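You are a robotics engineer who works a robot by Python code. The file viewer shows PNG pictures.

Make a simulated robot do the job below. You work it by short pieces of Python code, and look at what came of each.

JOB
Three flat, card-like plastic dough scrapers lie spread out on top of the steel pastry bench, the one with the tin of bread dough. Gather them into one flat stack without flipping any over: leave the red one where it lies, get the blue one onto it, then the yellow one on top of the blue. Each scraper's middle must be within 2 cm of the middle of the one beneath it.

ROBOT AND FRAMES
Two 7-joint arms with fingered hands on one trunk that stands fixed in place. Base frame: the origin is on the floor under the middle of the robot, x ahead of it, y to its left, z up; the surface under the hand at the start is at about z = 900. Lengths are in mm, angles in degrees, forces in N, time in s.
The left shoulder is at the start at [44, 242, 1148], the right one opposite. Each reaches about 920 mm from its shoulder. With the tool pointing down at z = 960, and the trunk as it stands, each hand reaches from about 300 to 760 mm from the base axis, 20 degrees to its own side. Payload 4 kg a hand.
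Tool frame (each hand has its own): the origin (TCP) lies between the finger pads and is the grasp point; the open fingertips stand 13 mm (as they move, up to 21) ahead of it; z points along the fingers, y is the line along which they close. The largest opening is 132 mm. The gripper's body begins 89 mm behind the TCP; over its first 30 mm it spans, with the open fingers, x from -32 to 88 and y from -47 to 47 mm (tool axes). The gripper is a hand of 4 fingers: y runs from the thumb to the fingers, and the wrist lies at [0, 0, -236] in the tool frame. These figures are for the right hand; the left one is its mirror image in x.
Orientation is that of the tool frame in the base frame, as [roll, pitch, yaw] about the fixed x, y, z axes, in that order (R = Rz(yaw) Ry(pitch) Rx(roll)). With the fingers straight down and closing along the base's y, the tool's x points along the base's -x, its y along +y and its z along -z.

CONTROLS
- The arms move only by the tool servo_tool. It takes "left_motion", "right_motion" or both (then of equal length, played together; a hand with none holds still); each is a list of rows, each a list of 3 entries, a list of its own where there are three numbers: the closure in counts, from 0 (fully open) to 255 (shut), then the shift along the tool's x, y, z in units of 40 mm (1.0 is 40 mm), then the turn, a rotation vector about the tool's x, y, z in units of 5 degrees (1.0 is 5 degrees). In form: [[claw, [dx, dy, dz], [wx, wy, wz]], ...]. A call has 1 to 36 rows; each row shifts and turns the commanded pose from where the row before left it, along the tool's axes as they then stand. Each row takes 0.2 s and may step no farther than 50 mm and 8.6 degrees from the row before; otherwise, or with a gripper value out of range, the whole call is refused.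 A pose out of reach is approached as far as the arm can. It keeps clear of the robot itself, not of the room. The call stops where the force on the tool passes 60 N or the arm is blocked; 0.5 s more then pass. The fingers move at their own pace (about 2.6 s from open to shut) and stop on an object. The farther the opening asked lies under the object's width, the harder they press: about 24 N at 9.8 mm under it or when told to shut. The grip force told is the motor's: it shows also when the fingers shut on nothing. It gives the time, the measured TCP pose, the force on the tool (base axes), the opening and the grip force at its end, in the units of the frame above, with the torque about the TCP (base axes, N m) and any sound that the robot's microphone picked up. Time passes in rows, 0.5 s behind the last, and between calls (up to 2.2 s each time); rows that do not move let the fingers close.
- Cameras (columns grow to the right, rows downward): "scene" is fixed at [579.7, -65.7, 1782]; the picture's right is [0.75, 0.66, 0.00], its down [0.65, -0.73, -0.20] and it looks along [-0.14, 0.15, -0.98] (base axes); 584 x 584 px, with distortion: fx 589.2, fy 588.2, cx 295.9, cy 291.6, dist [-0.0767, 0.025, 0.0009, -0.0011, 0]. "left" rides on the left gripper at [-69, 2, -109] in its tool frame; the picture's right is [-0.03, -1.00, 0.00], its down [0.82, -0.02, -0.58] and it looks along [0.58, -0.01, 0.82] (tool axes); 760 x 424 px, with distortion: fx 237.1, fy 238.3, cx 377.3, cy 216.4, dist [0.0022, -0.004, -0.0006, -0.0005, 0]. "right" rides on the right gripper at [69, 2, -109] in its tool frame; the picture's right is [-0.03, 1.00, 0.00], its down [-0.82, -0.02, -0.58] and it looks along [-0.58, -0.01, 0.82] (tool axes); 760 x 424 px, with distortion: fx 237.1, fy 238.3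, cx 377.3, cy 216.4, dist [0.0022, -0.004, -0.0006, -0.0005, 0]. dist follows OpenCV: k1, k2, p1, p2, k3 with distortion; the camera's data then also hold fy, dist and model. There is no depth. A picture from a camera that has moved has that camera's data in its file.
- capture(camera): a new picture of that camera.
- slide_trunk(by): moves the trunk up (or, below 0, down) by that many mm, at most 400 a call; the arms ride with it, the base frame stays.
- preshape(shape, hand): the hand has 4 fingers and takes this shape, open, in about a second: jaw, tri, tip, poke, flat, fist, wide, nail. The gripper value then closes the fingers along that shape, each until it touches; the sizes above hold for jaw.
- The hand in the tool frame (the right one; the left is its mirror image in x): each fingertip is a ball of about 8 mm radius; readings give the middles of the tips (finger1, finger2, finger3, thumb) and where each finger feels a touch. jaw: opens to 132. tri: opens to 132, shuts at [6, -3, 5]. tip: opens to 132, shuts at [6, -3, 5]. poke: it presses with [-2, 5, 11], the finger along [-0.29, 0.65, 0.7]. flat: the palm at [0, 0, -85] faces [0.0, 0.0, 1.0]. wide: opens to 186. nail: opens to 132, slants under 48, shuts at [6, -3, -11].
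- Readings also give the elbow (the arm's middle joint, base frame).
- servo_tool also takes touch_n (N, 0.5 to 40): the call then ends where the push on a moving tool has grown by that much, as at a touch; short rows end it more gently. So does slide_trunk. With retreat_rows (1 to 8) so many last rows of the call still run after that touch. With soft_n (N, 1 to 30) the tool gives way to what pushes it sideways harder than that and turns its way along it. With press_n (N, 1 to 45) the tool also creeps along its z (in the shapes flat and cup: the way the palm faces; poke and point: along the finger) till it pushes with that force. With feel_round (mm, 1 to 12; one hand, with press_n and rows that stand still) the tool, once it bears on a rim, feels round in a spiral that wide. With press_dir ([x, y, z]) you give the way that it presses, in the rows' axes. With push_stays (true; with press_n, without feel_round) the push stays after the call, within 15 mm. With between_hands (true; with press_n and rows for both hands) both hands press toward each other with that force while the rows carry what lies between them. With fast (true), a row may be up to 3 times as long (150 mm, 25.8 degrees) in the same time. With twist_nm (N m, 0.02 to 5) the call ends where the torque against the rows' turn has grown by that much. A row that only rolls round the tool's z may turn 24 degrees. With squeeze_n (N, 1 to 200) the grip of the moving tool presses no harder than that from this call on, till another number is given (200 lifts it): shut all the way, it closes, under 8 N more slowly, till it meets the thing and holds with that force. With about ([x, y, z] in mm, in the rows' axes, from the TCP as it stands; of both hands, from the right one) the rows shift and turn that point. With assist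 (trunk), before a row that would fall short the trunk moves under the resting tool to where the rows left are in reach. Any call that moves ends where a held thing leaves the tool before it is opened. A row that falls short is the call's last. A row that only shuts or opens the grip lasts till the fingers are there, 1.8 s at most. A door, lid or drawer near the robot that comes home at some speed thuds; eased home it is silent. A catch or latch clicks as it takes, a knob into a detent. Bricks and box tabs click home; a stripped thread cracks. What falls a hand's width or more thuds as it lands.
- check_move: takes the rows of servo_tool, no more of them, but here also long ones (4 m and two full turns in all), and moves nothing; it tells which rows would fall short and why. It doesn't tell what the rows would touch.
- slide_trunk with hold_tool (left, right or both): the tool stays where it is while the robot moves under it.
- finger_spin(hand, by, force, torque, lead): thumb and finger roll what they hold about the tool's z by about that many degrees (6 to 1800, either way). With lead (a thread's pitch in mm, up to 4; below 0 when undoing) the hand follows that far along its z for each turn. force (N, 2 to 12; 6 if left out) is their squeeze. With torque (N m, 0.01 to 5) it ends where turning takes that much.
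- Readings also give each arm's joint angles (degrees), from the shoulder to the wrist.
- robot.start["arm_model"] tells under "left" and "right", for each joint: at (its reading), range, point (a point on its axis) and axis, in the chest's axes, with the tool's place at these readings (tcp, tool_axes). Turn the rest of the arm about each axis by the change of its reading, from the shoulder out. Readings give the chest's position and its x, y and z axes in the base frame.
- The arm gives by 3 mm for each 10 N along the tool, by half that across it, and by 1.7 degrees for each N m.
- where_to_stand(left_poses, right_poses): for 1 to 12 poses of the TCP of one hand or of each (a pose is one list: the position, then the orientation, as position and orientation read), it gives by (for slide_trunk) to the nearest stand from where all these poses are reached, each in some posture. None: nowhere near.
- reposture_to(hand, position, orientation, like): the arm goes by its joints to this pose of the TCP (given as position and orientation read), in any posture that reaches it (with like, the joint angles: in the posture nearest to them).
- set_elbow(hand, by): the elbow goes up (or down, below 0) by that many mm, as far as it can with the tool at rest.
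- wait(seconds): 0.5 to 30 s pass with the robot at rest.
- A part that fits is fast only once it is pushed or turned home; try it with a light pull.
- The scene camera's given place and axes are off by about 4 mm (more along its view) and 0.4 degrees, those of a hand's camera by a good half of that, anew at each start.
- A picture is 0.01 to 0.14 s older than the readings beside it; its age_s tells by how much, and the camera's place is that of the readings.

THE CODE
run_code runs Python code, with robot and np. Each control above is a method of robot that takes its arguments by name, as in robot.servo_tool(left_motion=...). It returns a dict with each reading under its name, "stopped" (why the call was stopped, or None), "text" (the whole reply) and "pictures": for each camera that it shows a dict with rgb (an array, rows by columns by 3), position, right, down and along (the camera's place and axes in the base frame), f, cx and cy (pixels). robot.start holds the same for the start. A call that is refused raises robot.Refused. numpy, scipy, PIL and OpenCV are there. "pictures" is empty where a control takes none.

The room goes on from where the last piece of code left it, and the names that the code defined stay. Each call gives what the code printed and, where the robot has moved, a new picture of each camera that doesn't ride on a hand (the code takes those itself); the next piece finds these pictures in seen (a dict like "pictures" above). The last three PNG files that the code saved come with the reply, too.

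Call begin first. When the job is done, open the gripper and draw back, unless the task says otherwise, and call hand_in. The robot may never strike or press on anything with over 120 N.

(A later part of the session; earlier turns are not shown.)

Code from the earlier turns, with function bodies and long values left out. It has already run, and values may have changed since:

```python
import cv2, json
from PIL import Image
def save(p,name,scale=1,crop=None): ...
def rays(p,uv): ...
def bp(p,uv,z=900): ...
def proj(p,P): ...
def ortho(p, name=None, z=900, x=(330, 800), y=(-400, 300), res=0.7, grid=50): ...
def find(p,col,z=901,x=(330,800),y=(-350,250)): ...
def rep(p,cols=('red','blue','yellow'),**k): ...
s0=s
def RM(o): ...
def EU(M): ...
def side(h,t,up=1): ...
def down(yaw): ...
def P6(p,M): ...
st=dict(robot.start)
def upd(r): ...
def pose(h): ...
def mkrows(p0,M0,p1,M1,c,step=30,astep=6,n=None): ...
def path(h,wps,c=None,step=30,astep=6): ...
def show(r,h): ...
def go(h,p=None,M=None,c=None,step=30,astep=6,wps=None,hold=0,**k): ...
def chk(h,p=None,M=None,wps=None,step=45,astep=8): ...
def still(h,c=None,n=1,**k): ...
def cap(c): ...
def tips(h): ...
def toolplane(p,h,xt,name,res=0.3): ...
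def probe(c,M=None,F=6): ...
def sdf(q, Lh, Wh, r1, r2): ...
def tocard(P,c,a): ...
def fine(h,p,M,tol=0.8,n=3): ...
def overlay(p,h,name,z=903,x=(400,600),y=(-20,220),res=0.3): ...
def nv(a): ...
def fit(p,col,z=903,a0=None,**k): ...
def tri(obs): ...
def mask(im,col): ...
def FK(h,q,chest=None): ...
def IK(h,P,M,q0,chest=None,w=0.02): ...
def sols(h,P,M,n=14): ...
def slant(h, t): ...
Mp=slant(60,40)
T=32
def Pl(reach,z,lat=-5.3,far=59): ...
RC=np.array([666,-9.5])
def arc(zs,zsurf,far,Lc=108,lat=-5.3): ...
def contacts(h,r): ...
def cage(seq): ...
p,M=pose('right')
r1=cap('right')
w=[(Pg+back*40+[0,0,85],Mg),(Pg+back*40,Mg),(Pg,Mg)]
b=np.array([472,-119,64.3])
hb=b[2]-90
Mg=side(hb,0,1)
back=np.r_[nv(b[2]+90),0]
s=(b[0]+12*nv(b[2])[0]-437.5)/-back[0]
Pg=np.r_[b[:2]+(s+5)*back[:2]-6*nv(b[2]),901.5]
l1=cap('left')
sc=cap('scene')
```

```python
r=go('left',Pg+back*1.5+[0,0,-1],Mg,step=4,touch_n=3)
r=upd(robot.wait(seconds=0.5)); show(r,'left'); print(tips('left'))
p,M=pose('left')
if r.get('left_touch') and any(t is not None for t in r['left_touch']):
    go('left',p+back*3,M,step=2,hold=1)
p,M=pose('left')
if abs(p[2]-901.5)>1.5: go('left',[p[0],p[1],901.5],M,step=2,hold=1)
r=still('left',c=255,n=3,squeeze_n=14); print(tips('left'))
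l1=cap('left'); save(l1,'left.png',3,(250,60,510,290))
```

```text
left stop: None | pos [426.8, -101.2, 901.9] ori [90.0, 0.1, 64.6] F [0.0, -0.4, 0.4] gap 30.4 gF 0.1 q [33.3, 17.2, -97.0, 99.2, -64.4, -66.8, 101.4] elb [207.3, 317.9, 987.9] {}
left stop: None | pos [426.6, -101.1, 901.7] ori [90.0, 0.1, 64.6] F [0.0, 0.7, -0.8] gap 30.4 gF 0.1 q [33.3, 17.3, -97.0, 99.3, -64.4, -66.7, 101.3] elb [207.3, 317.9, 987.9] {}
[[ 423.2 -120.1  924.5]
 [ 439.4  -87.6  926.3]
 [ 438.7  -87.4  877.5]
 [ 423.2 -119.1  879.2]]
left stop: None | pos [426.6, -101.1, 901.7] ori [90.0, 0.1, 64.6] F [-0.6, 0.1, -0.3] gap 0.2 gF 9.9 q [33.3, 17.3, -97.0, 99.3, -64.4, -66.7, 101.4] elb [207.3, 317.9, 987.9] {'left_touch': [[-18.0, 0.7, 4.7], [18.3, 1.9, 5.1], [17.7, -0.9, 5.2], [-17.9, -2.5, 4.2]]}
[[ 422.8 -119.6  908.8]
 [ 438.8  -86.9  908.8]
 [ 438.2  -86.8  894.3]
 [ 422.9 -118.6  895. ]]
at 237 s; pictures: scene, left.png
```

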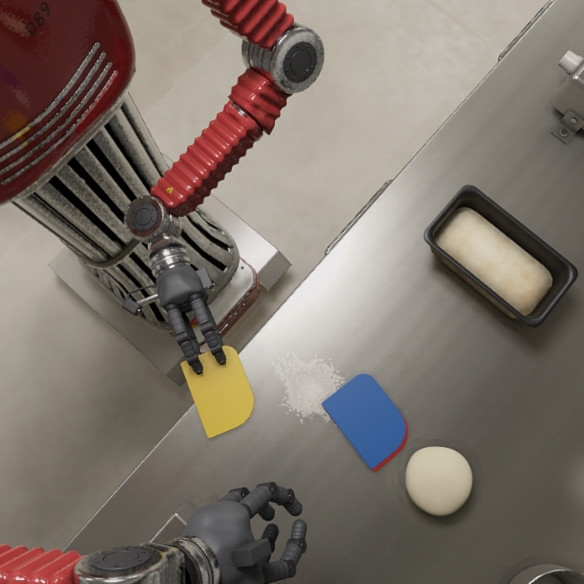

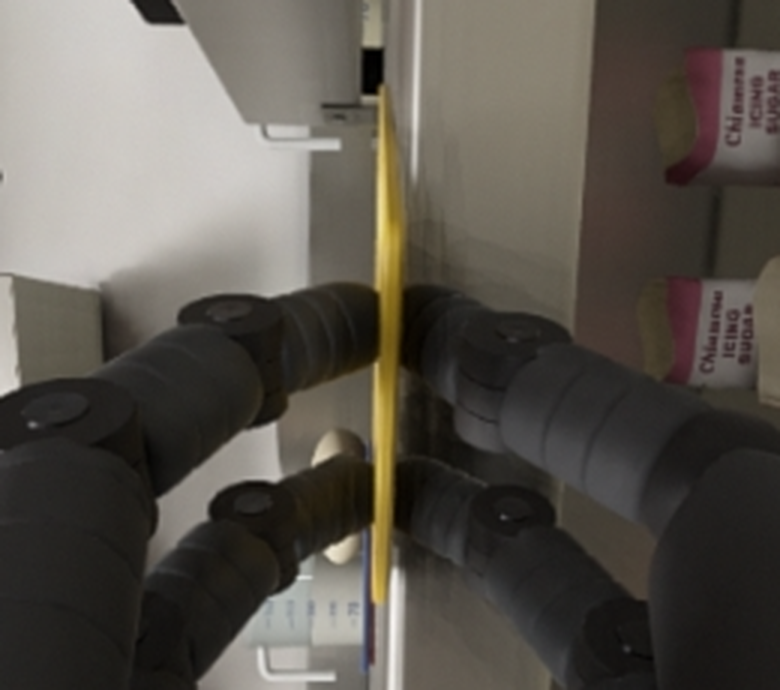

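```python
p,M=pose('left')
go('left',p+back*2+[0,0,25],M,step=4,hold=2)
sc=cap('scene'); zz=pose('left')[0][2]+1; fit(sc,'yellow',z=zz,a0=65); fit(sc,'blue',z=906,a0=80)
RC0=RC.copy(); RC=np.array([659,-8.5]); RA=-11.3; fw=nv(RA); lf=nv(RA+90)
Lf=108.7; lat=-3.3
Ml=side(RA,T,1)
reach0=Lf*np.cos(np.radians(T))-1.5*np.sin(np.radians(T)); z0=906+Lf*np.sin(np.radians(T))+1.5*np.cos(np.radians(T)); print(reach0,z0)
w=[(pose('left')[0]+[0,0,45],None),([520,-50,990],side(-18,18,1)),(Pl(reach0,z0+20,lat=lat,far=58),Ml)]
r=chk('left',wps=w)
if 'every row' in r['text'] and st['left_grip_force']>5:
    go('left',wps=w,step=14,astep=2.5,hold=2)
l1=cap('left'); save(l1,'left.png',1.5)
```

```text
left stop: None | pos [422.8, -99.9, 924.6] ori [90.1, 0.0, 64.6] F [-0.4, -0.7, -0.7] gap 0.2 gF 9.8 q [33.6, 18.2, -95.8, 103.9, -62.2, -67.3, 97.1] elb [210.3, 324.7, 992.8] {'left_touch': [[-17.3, 1.0, 4.3], [17.8, 1.6, 5.1], [18.1, -0.7, 4.3], [-18.1, -2.1, 4.9]]}
yellow centre/angle [ 469.9 -113.9   64.8] inliers 0.72 area 8672
blue centre/angle [ 6.622e+02 -5.000e-01  7.850e+01] inliers 0.99 area 9596
91.3879491558537 964.8742961663839
every row is in reach
left fingertips at the last pose, as now bent (base frame): [[630.0, -26.0, 990.0], [638.0, 10.0, 990.0], [630.0, 11.0, 978.0], [622.0, -24.0, 978.0]]
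left stop: None | pos [626.2, -5.2, 984.6] ori [122.1, 0.0, 78.3] F [0.5, 0.1, -0.2] gap 0.4 gF 10.1 q [54.9, 20.4, -73.6, 100.1, 4.7, -69.9, 67.4] elb [307.7, 337.2, 1086.2] {'left_touch': [[-18.4, 1.8, 5.2], [18.4, 2.2, 4.4], [17.8, -0.8, 4.8], [-17.4, -1.7, 4.8]]}
at 244 s; pictures: scene, left.png
```

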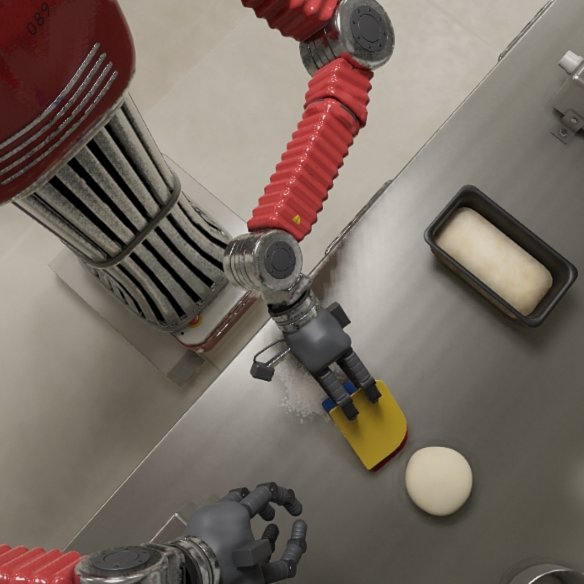

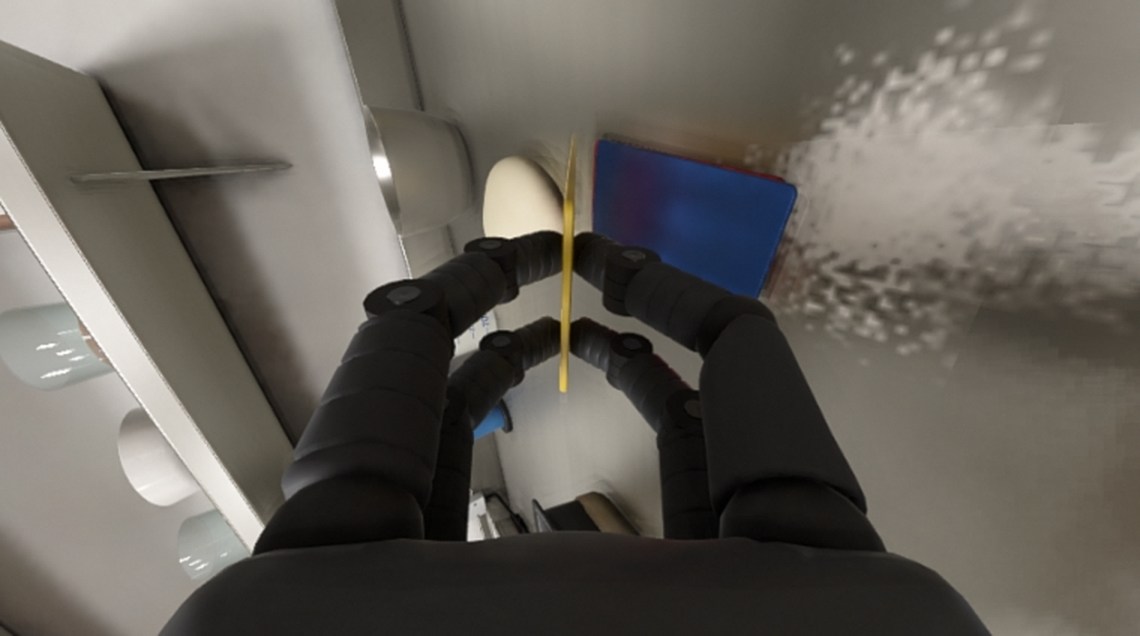

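```python
Pw=np.array([697,-80,979.])
chk('right',Pw,Mp)
go('right',Pw,Mp,step=15,astep=4,hold=1)
go('left',Pl(reach0,z0+5,lat=lat,far=58),Ml,step=5,hold=2)
r1=cap('right'); save(r1,'right.png',3,(300,20,660,260))
l1=cap('left'); save(l1,'left.png',3,(300,40,620,260))
```

```text
every row is in reach
right fingertips at the last pose, as now bent (base frame): [[685.0, -82.0, 960.0], [696.0, -62.0, 988.0], [712.0, -70.0, 987.0], [701.0, -92.0, 960.0]]
right stop: None | pos [695.6, -80.7, 978.5] ori [179.6, 50.0, -120.0] F [-0.4, -0.2, 0.1] gap 3.4 gF 0.0 q [62.7, 29.0, -63.1, 67.5, 91.2, -48.1, -128.7] elb [317.1, -389.9, 1139.0] {'left_touch': [[-17.6, 2.1, 4.6], [18.2, 2.2, 4.8], [17.7, -1.0, 4.8], [-18.4, -1.1, 5.3]]}
left stop: None | pos [625.1, -4.1, 970.5] ori [122.1, 0.0, 79.0] F [-0.2, -0.6, -0.4] gap 0.4 gF 9.9 q [54.2, 20.3, -74.8, 98.9, 3.3, -69.1, 69.0] elb [304.6, 338.7, 1083.2] {'left_touch': [[-17.9, 2.2, 4.6], [18.0, 2.7, 6.1], [17.7, -0.8, 4.6], [-18.2, -0.9, 5.4]]}
at 248 s; pictures: scene, right.png, left.png
```

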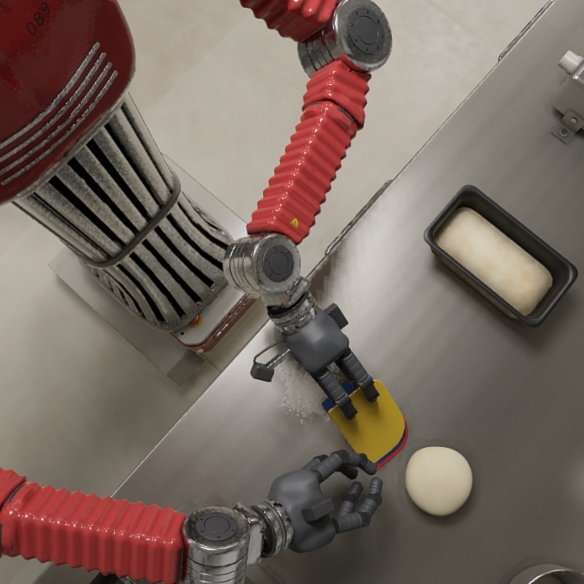

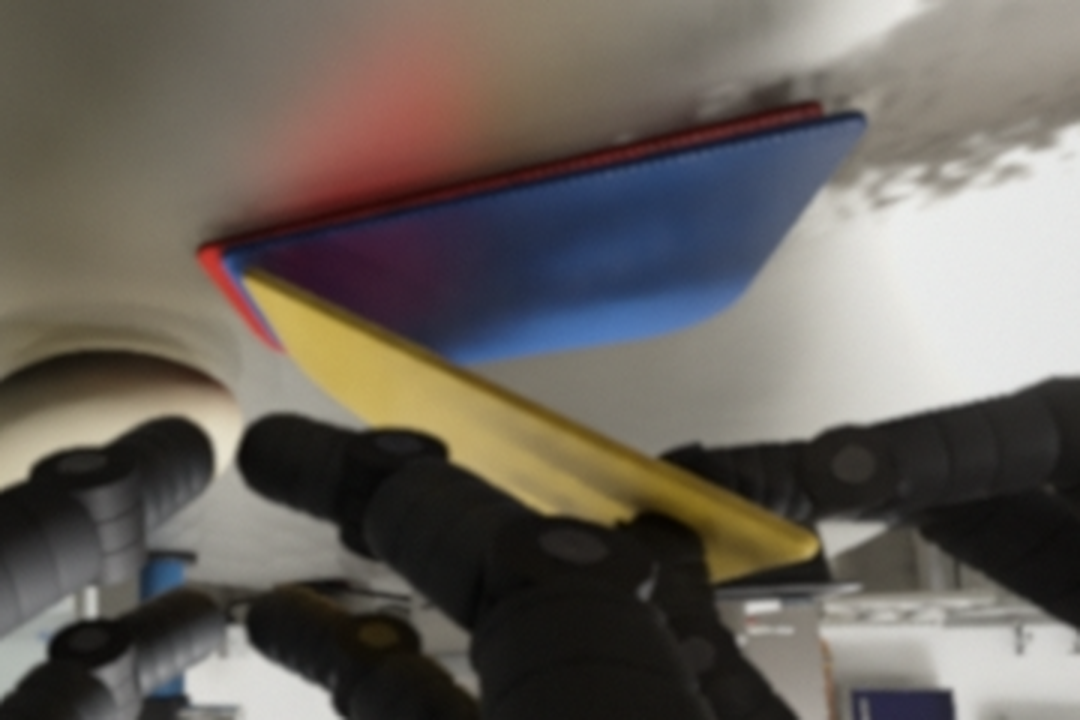

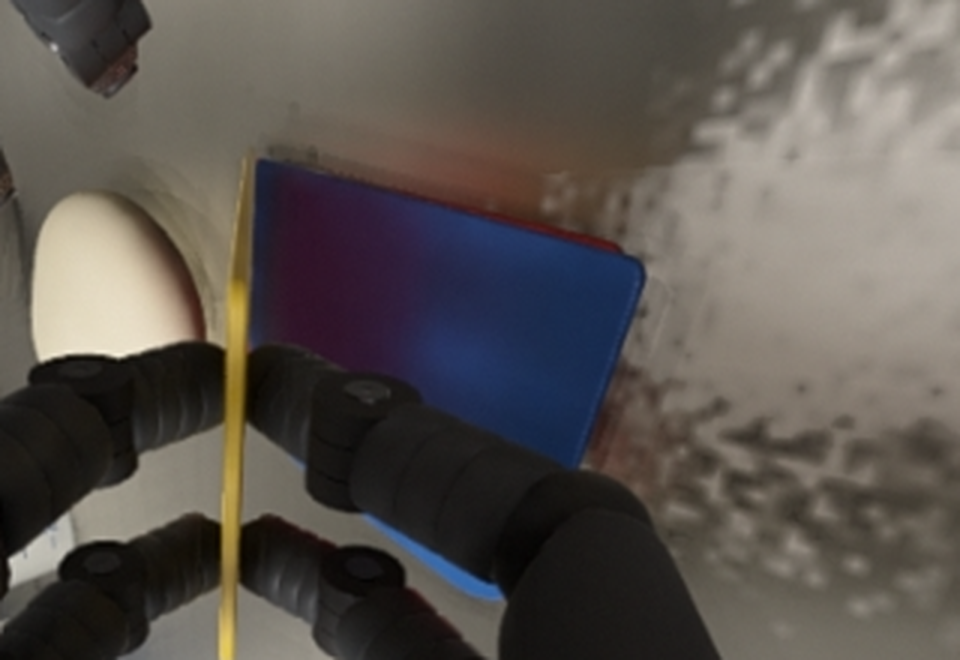

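```python
w=arc([965,959,953],906,59.5,Lc=Lf-4.5,lat=lat)+arc([947,941],906,60.5,Lc=Lf-4.5,lat=lat)+arc([937,934],906,62.5,Lc=Lf-4.5,lat=lat)
go('left',wps=w,step=2.5,touch_n=4)
r=upd(robot.wait(seconds=0.5)); show(r,'left')
r1=cap('right'); save(r1,'right.png',3,(300,20,660,260))
l1=cap('left'); save(l1,'left.png',3,(300,40,620,300))
```

```text
left stop: None | pos [617.4, -4.4, 932.5] ori [121.9, 0.1, 78.8] F [-0.3, 0.7, 0.7] gap 0.6 gF 9.7 q [50.4, 20.1, -75.8, 96.9, -1.5, -66.2, 70.9] elb [290.2, 337.4, 1065.2] {'left_touch': [[-17.5, 1.4, 6.4], [18.5, 0.4, 6.6], [17.8, -3.4, 3.9], [-17.9, -3.6, 3.1]]}
left stop: None | pos [617.3, -4.4, 932.5] ori [121.9, 0.1, 78.8] F [0.7, -0.7, 0.1] gap 0.6 gF 9.7 q [50.4, 20.1, -75.8, 96.9, -1.5, -66.2, 71.0] elb [290.2, 337.4, 1065.2] {'left_touch': [[-18.2, 0.8, 5.1], [18.3, 2.5, 6.2], [17.9, -3.4, 4.5], [-17.9, -3.0, 2.6]]}
at 253 s; pictures: scene, right.png, left.png
```

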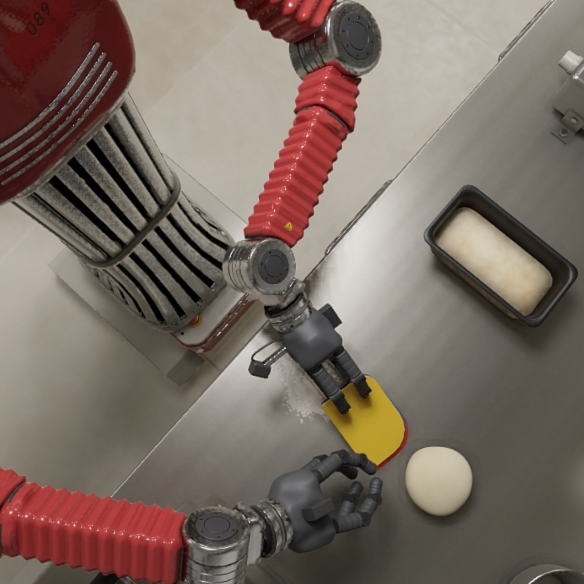

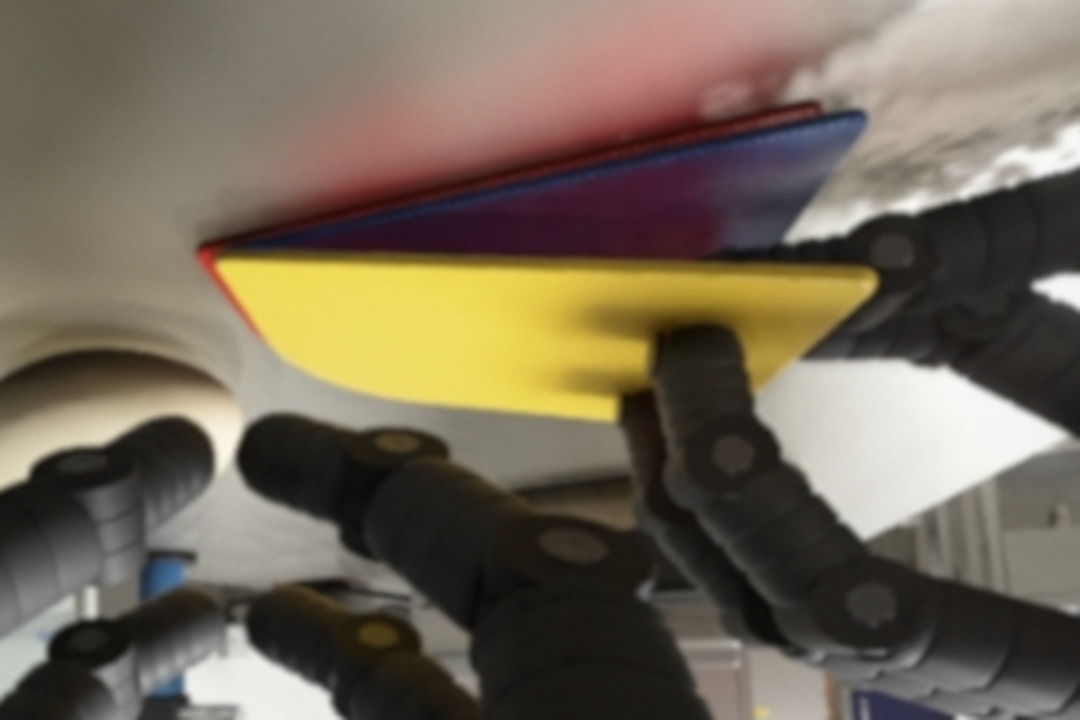

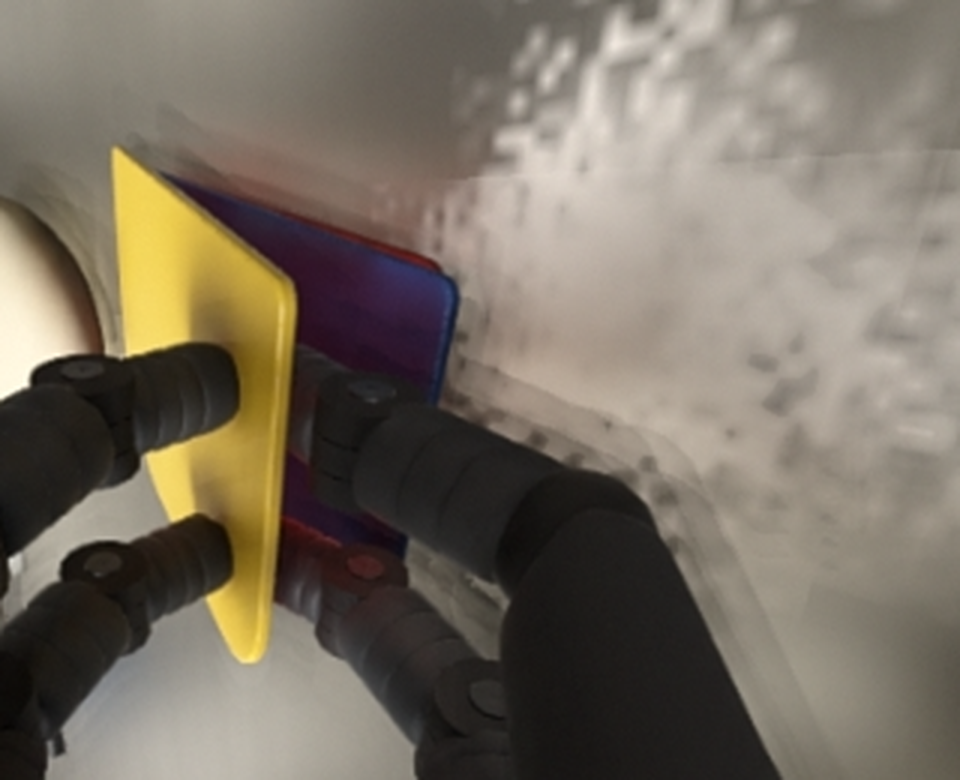

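```python
p,M=pose('left'); go('left',p+np.r_[0.7*fw,3],M,step=2)
Pq=np.array([714,-34,937.4])
go('right',wps=[(Pq+[0,0,25],Mp),(Pq+[0,0,7],Mp)],step=8,hold=1)
go('right',Pq+[0,0,-5],Mp,step=1.5,touch_n=2.5)
dn=(pose('right')[1].T@np.array([0,0,-1.])).tolist()
r=still('right',n=5,press_n=4,press_dir=dn,push_stays=True)
cs=contacts('right',r); print(cs,[tocard(np.array([c[:2]]),RC,RA).round(1) for c in cs if c])
r1=cap('right'); save(r1,'right.png',1.5)
```

```text
left stop: None | pos [618.3, -4.2, 937.0] ori [122.0, 0.0, 78.7] F [-0.5, -0.3, 0.0] gap 0.6 gF 10.4 q [51.4, 20.4, -76.4, 97.2, -0.7, -66.4, 71.2] elb [292.9, 336.1, 1070.6] {'left_touch': [[-17.6, 1.1, 5.9], [18.2, 0.5, 5.9], [18.0, -1.7, 3.7], [-17.6, -2.7, 3.3]]}
right stop: None | pos [714.8, -32.5, 943.7] ori [179.6, 49.8, -120.1] F [0.4, -0.3, -0.4] gap 3.4 gF 0.0 q [62.8, 19.9, -64.5, 56.6, 91.1, -45.1, -132.5] elb [333.2, -334.3, 1131.8] {'left_touch': [[-17.8, 1.1, 5.7], [18.5, 1.9, 6.1], [18.6, -2.2, 4.1], [-18.0, -2.8, 2.9]]}
right stop: stopped in row 8 (right hand): the force on the tool changed by as much as was asked; the commanded pose now lies on the row's line, as far along as the tool got | pos [713.7, -34.6, 938.3] ori [-179.8, 50.0, -120.1] F [0.8, -0.7, 1.0] gap 3.6 gF 0.1 q [62.0, 20.1, -64.4, 56.8, 90.6, -44.4, -132.8] elb [327.6, -338.6, 1127.3] {'left_touch': [[-18.1, 2.1, 6.3], [17.7, 2.4, 5.5], [18.1, -1.7, 4.1], [-18.0, -2.9, 2.9]], 'right_touch': [[23.1, 7.3, 13.6], None, None, None]}
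right stop: None | pos [713.4, -35.3, 939.5] ori [-179.6, 50.1, -120.0] F [1.6, -0.4, 4.4] gap 3.5 gF 0.1 q [61.9, 20.2, -64.3, 57.0, 90.6, -44.2, -132.7] elb [326.4, -341.1, 1130.3] {'left_touch': [[-18.0, 2.3, 6.3], [17.8, 2.3, 7.1], [18.7, -2.0, 4.1], [-17.8, -2.2, 2.8]], 'right_touch': [[22.5, 6.8, 13.1], None, None, None]}
[[705.4, -35.7, 913.8], None, None, None] [array([[ 50.8, -17.6]])]
at 260 s; pictures: scene, right.png
```

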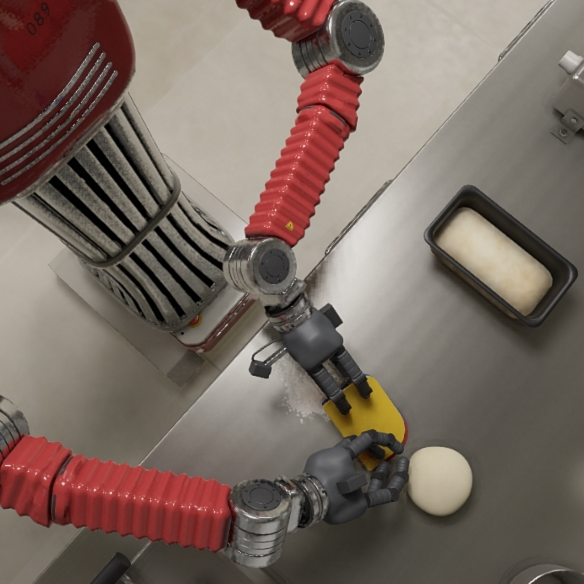

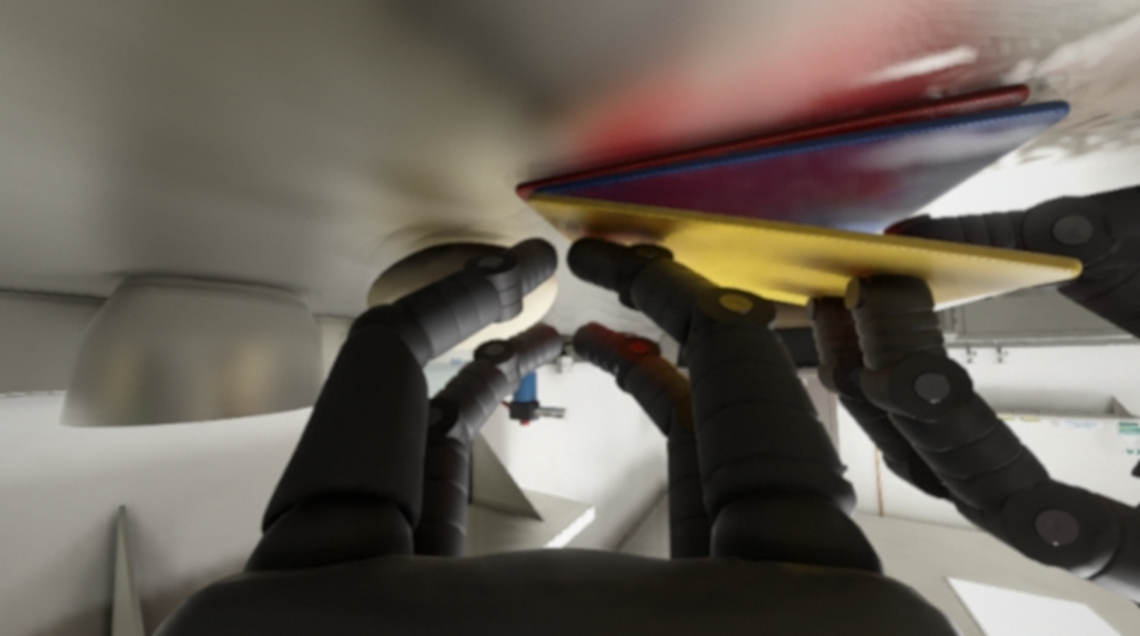

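```python
r=still('left',c=234,n=2); show(r,'right')
p,M=pose('left')
r=go('left',p+np.r_[-12*fw,-1],M,step=2); show(r,'right')
ra=cap('right'); save(ra,'right0.png',1.2)
p,M=pose('left')
r=go('left',p+np.r_[-20*fw,-3],M,step=1.5); show(r,'right')
ra=cap('right'); save(ra,'right.png',1.5)
```

```text
left stop: None | pos [618.1, -4.7, 937.1] ori [122.2, -0.1, 78.9] F [-0.5, -0.5, -0.7] gap 11.1 gF 0.0 q [51.4, 20.3, -76.4, 97.1, -0.5, -66.5, 71.2] elb [292.9, 336.1, 1070.6] {'left_touch': [None, None, None, [-18.5, -6.6, 2.8]], 'right_touch': [[23.2, 9.0, 15.2], None, None, None]}
right stop: None | pos [713.4, -35.5, 939.6] ori [-179.6, 50.0, -120.0] F [0.1, -0.9, 5.0] gap 3.6 gF 0.0 q [61.9, 20.2, -64.3, 57.0, 90.6, -44.3, -132.7] elb [326.4, -341.1, 1130.3] {'left_touch': [None, None, None, [-18.5, -6.6, 2.8]], 'right_touch': [[23.2, 9.0, 15.2], None, None, None]}
left stop: None | pos [606.1, -1.6, 934.6] ori [122.2, -0.1, 78.9] F [0.4, 0.2, -0.6] gap 11.2 gF 0.0 q [50.3, 21.2, -76.5, 99.4, -1.5, -67.7, 71.6] elb [288.1, 342.6, 1067.1] {'left_touch': [None, None, None, [-18.2, -6.8, 2.2]], 'right_touch': [[22.9, 9.5, 16.1], None, None, None]}
right stop: None | pos [713.7, -35.5, 939.5] ori [-179.9, 50.1, -120.1] F [-0.5, 0.0, 3.5] gap 3.5 gF 0.0 q [62.0, 20.1, -64.3, 56.8, 90.7, -44.4, -132.8] elb [328.9, -334.7, 1127.4] {'left_touch': [None, None, None, [-18.2, -6.8, 2.2]], 'right_touch': [[22.9, 9.5, 16.1], None, None, None]}
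left stop: None | pos [586.0, 2.1, 933.5] ori [122.2, -0.1, 78.9] F [0.0, -0.2, 0.9] gap 10.8 gF 0.1 q [48.6, 22.6, -76.6, 103.2, -3.1, -69.8, 72.1] elb [279.5, 349.2, 1059.7] {'right_touch': [[23.6, 8.2, 14.5], None, None, None]}
right stop: None | pos [713.2, -35.0, 934.6] ori [-179.8, 50.2, -120.0] F [-0.5, -0.7, 4.9] gap 3.6 gF 0.0 q [61.7, 19.9, -64.2, 56.6, 90.6, -44.2, -133.1] elb [329.8, -338.0, 1127.0] {'right_touch': [[23.6, 8.2, 14.5], None, None, None]}
at 266 s; pictures: scene, right0.png, right.png
```

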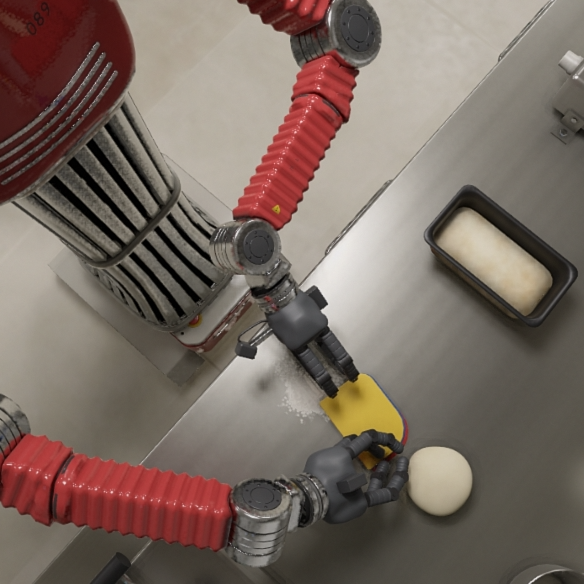

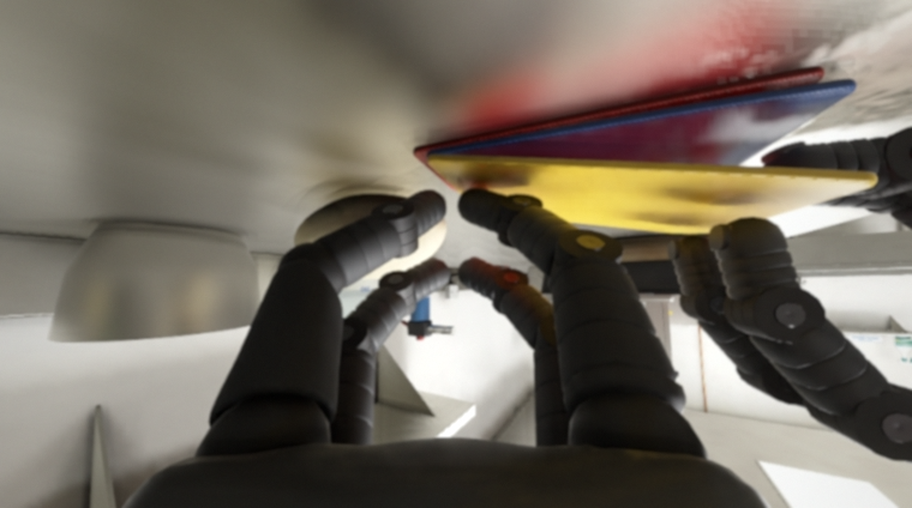

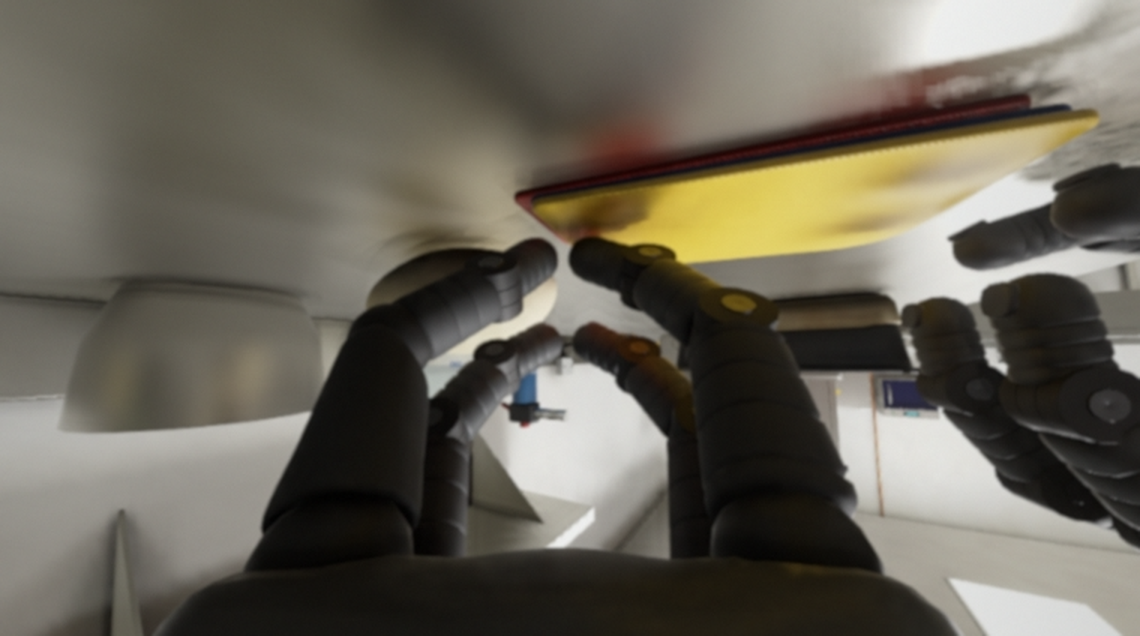

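```python
p,M=pose('right')
go('right',p+[0,0,12],M,step=3)
p,M=pose('left')
go('left',p+[-15,0,60],M,step=12)
p,M=pose('right')
go('right',wps=[(p+[-10,-25,50],M),([600,-190,1140],slant(50,65))],step=20,astep=5)
l1=cap('left'); save(l1,'left.png',3,(300,40,620,300))
go('left',[520,200,1100],side(-20,25,1),step=20,astep=4)
r=upd(robot.servo_tool(left_motion=[[0,[0,0,0],[0,0,0]]]*3,right_motion=[[0,[0,0,0],[0,0,0]]]*3)); grip={'left':0,'right':0}
r=upd(robot.wait(seconds=2)); show(r,'left'); show(r,'right')
sc=cap('scene'); yf=fit(sc,'yellow',z=909,a0=80)
print('red at start'); fit(s0,'red',z=903,a0=80)
a_,_,_=ortho(s0,None,z=905,x=(520,860),y=(-110,110),res=0.45,grid=0); b_,_,_=ortho(sc,None,z=905,x=(520,860),y=(-110,110),res=0.45,grid=0)
cs,_=cv2.findContours(mask(a_,'red'),cv2.RETR_EXTERNAL,cv2.CHAIN_APPROX_NONE); cv2.drawContours(b_,[max(cs,key=cv2.contourArea)],-1,(255,255,255),1)
Image.fromarray(np.hstack([a_,b_])).save('cmp.png')
```

```text
right stop: None | pos [714.0, -33.8, 946.3] ori [-179.8, 50.1, -120.0] F [0.6, -0.4, -0.4] gap 3.1 gF 0.0 q [62.4, 20.6, -64.3, 58.1, 89.8, -44.8, -131.2] elb [329.3, -342.4, 1129.9] {}
left stop: None | pos [570.0, 3.8, 995.3] ori [122.2, 0.0, 78.9] F [-0.3, -0.5, 0.7] gap 10.8 gF 0.1 q [51.8, 23.6, -74.0, 112.1, 1.9, -78.4, 69.2] elb [289.5, 357.7, 1078.2] {}
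right stop: None | pos [597.5, -189.9, 1140.7] ori [-179.9, 25.2, -130.2] F [0.4, -0.2, 0.7] gap 3.1 gF 0.0 q [84.7, 45.5, -68.4, 93.8, 87.3, -81.7, -92.8] elb [295.5, -473.2, 1263.2] {}
left stop: None | pos [520.6, 199.5, 1097.0] ori [114.8, 0.0, 70.1] F [-0.6, 0.8, -0.2] gap 10.8 gF 0.1 q [51.6, 67.7, -63.9, 137.4, 16.6, -52.4, 65.0] elb [158.0, 556.0, 1191.8] {}
left stop: None | pos [520.8, 199.4, 1097.0] ori [114.8, 0.0, 70.2] F [0.9, -0.6, -0.5] gap 131.7 gF 0.0 q [51.6, 67.6, -63.9, 137.4, 16.5, -52.5, 65.1] elb [156.6, 558.5, 1192.2] {}
right stop: None | pos [597.5, -189.6, 1140.5] ori [-179.9, 25.1, -130.1] F [0.3, 0.3, 1.5] gap 131.9 gF 0.0 q [84.5, 45.4, -68.5, 93.8, 87.2, -81.6, -92.9] elb [295.2, -472.4, 1264.8] {}
yellow centre/angle [660.8  -3.8  77.7] inliers 1.0 area 9381
red at start
red centre/angle [669.4  -1.7  79.7] inliers 1.0 area 9540
at 280 s; pictures: scene, left.png, cmp.png
```

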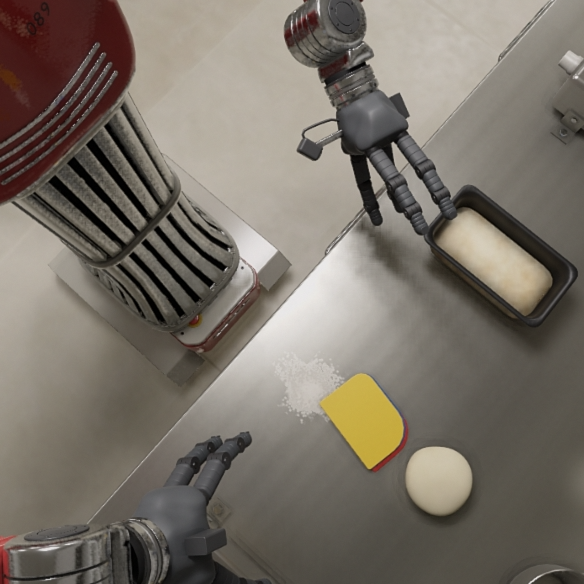

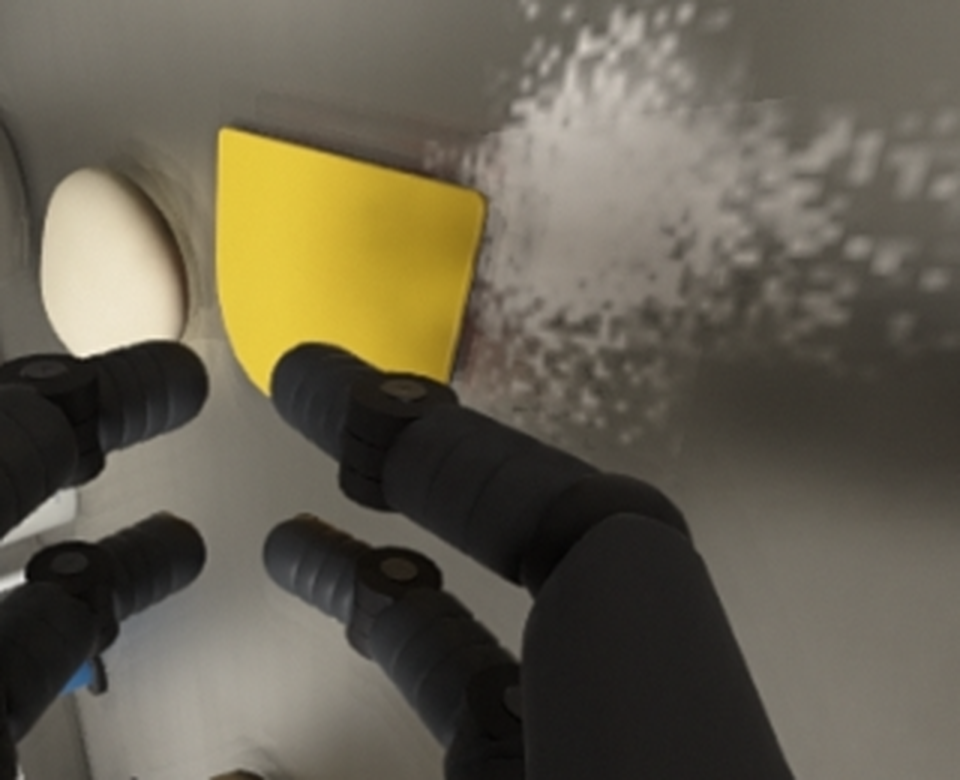

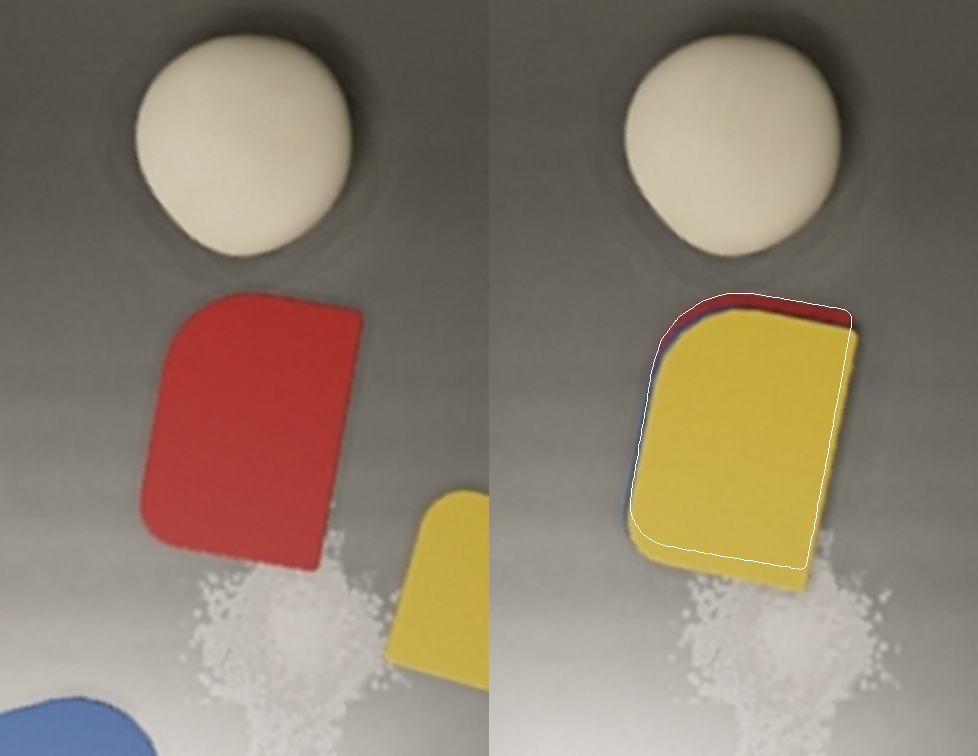

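Request:
hand_in()

```text
Handed in.
```

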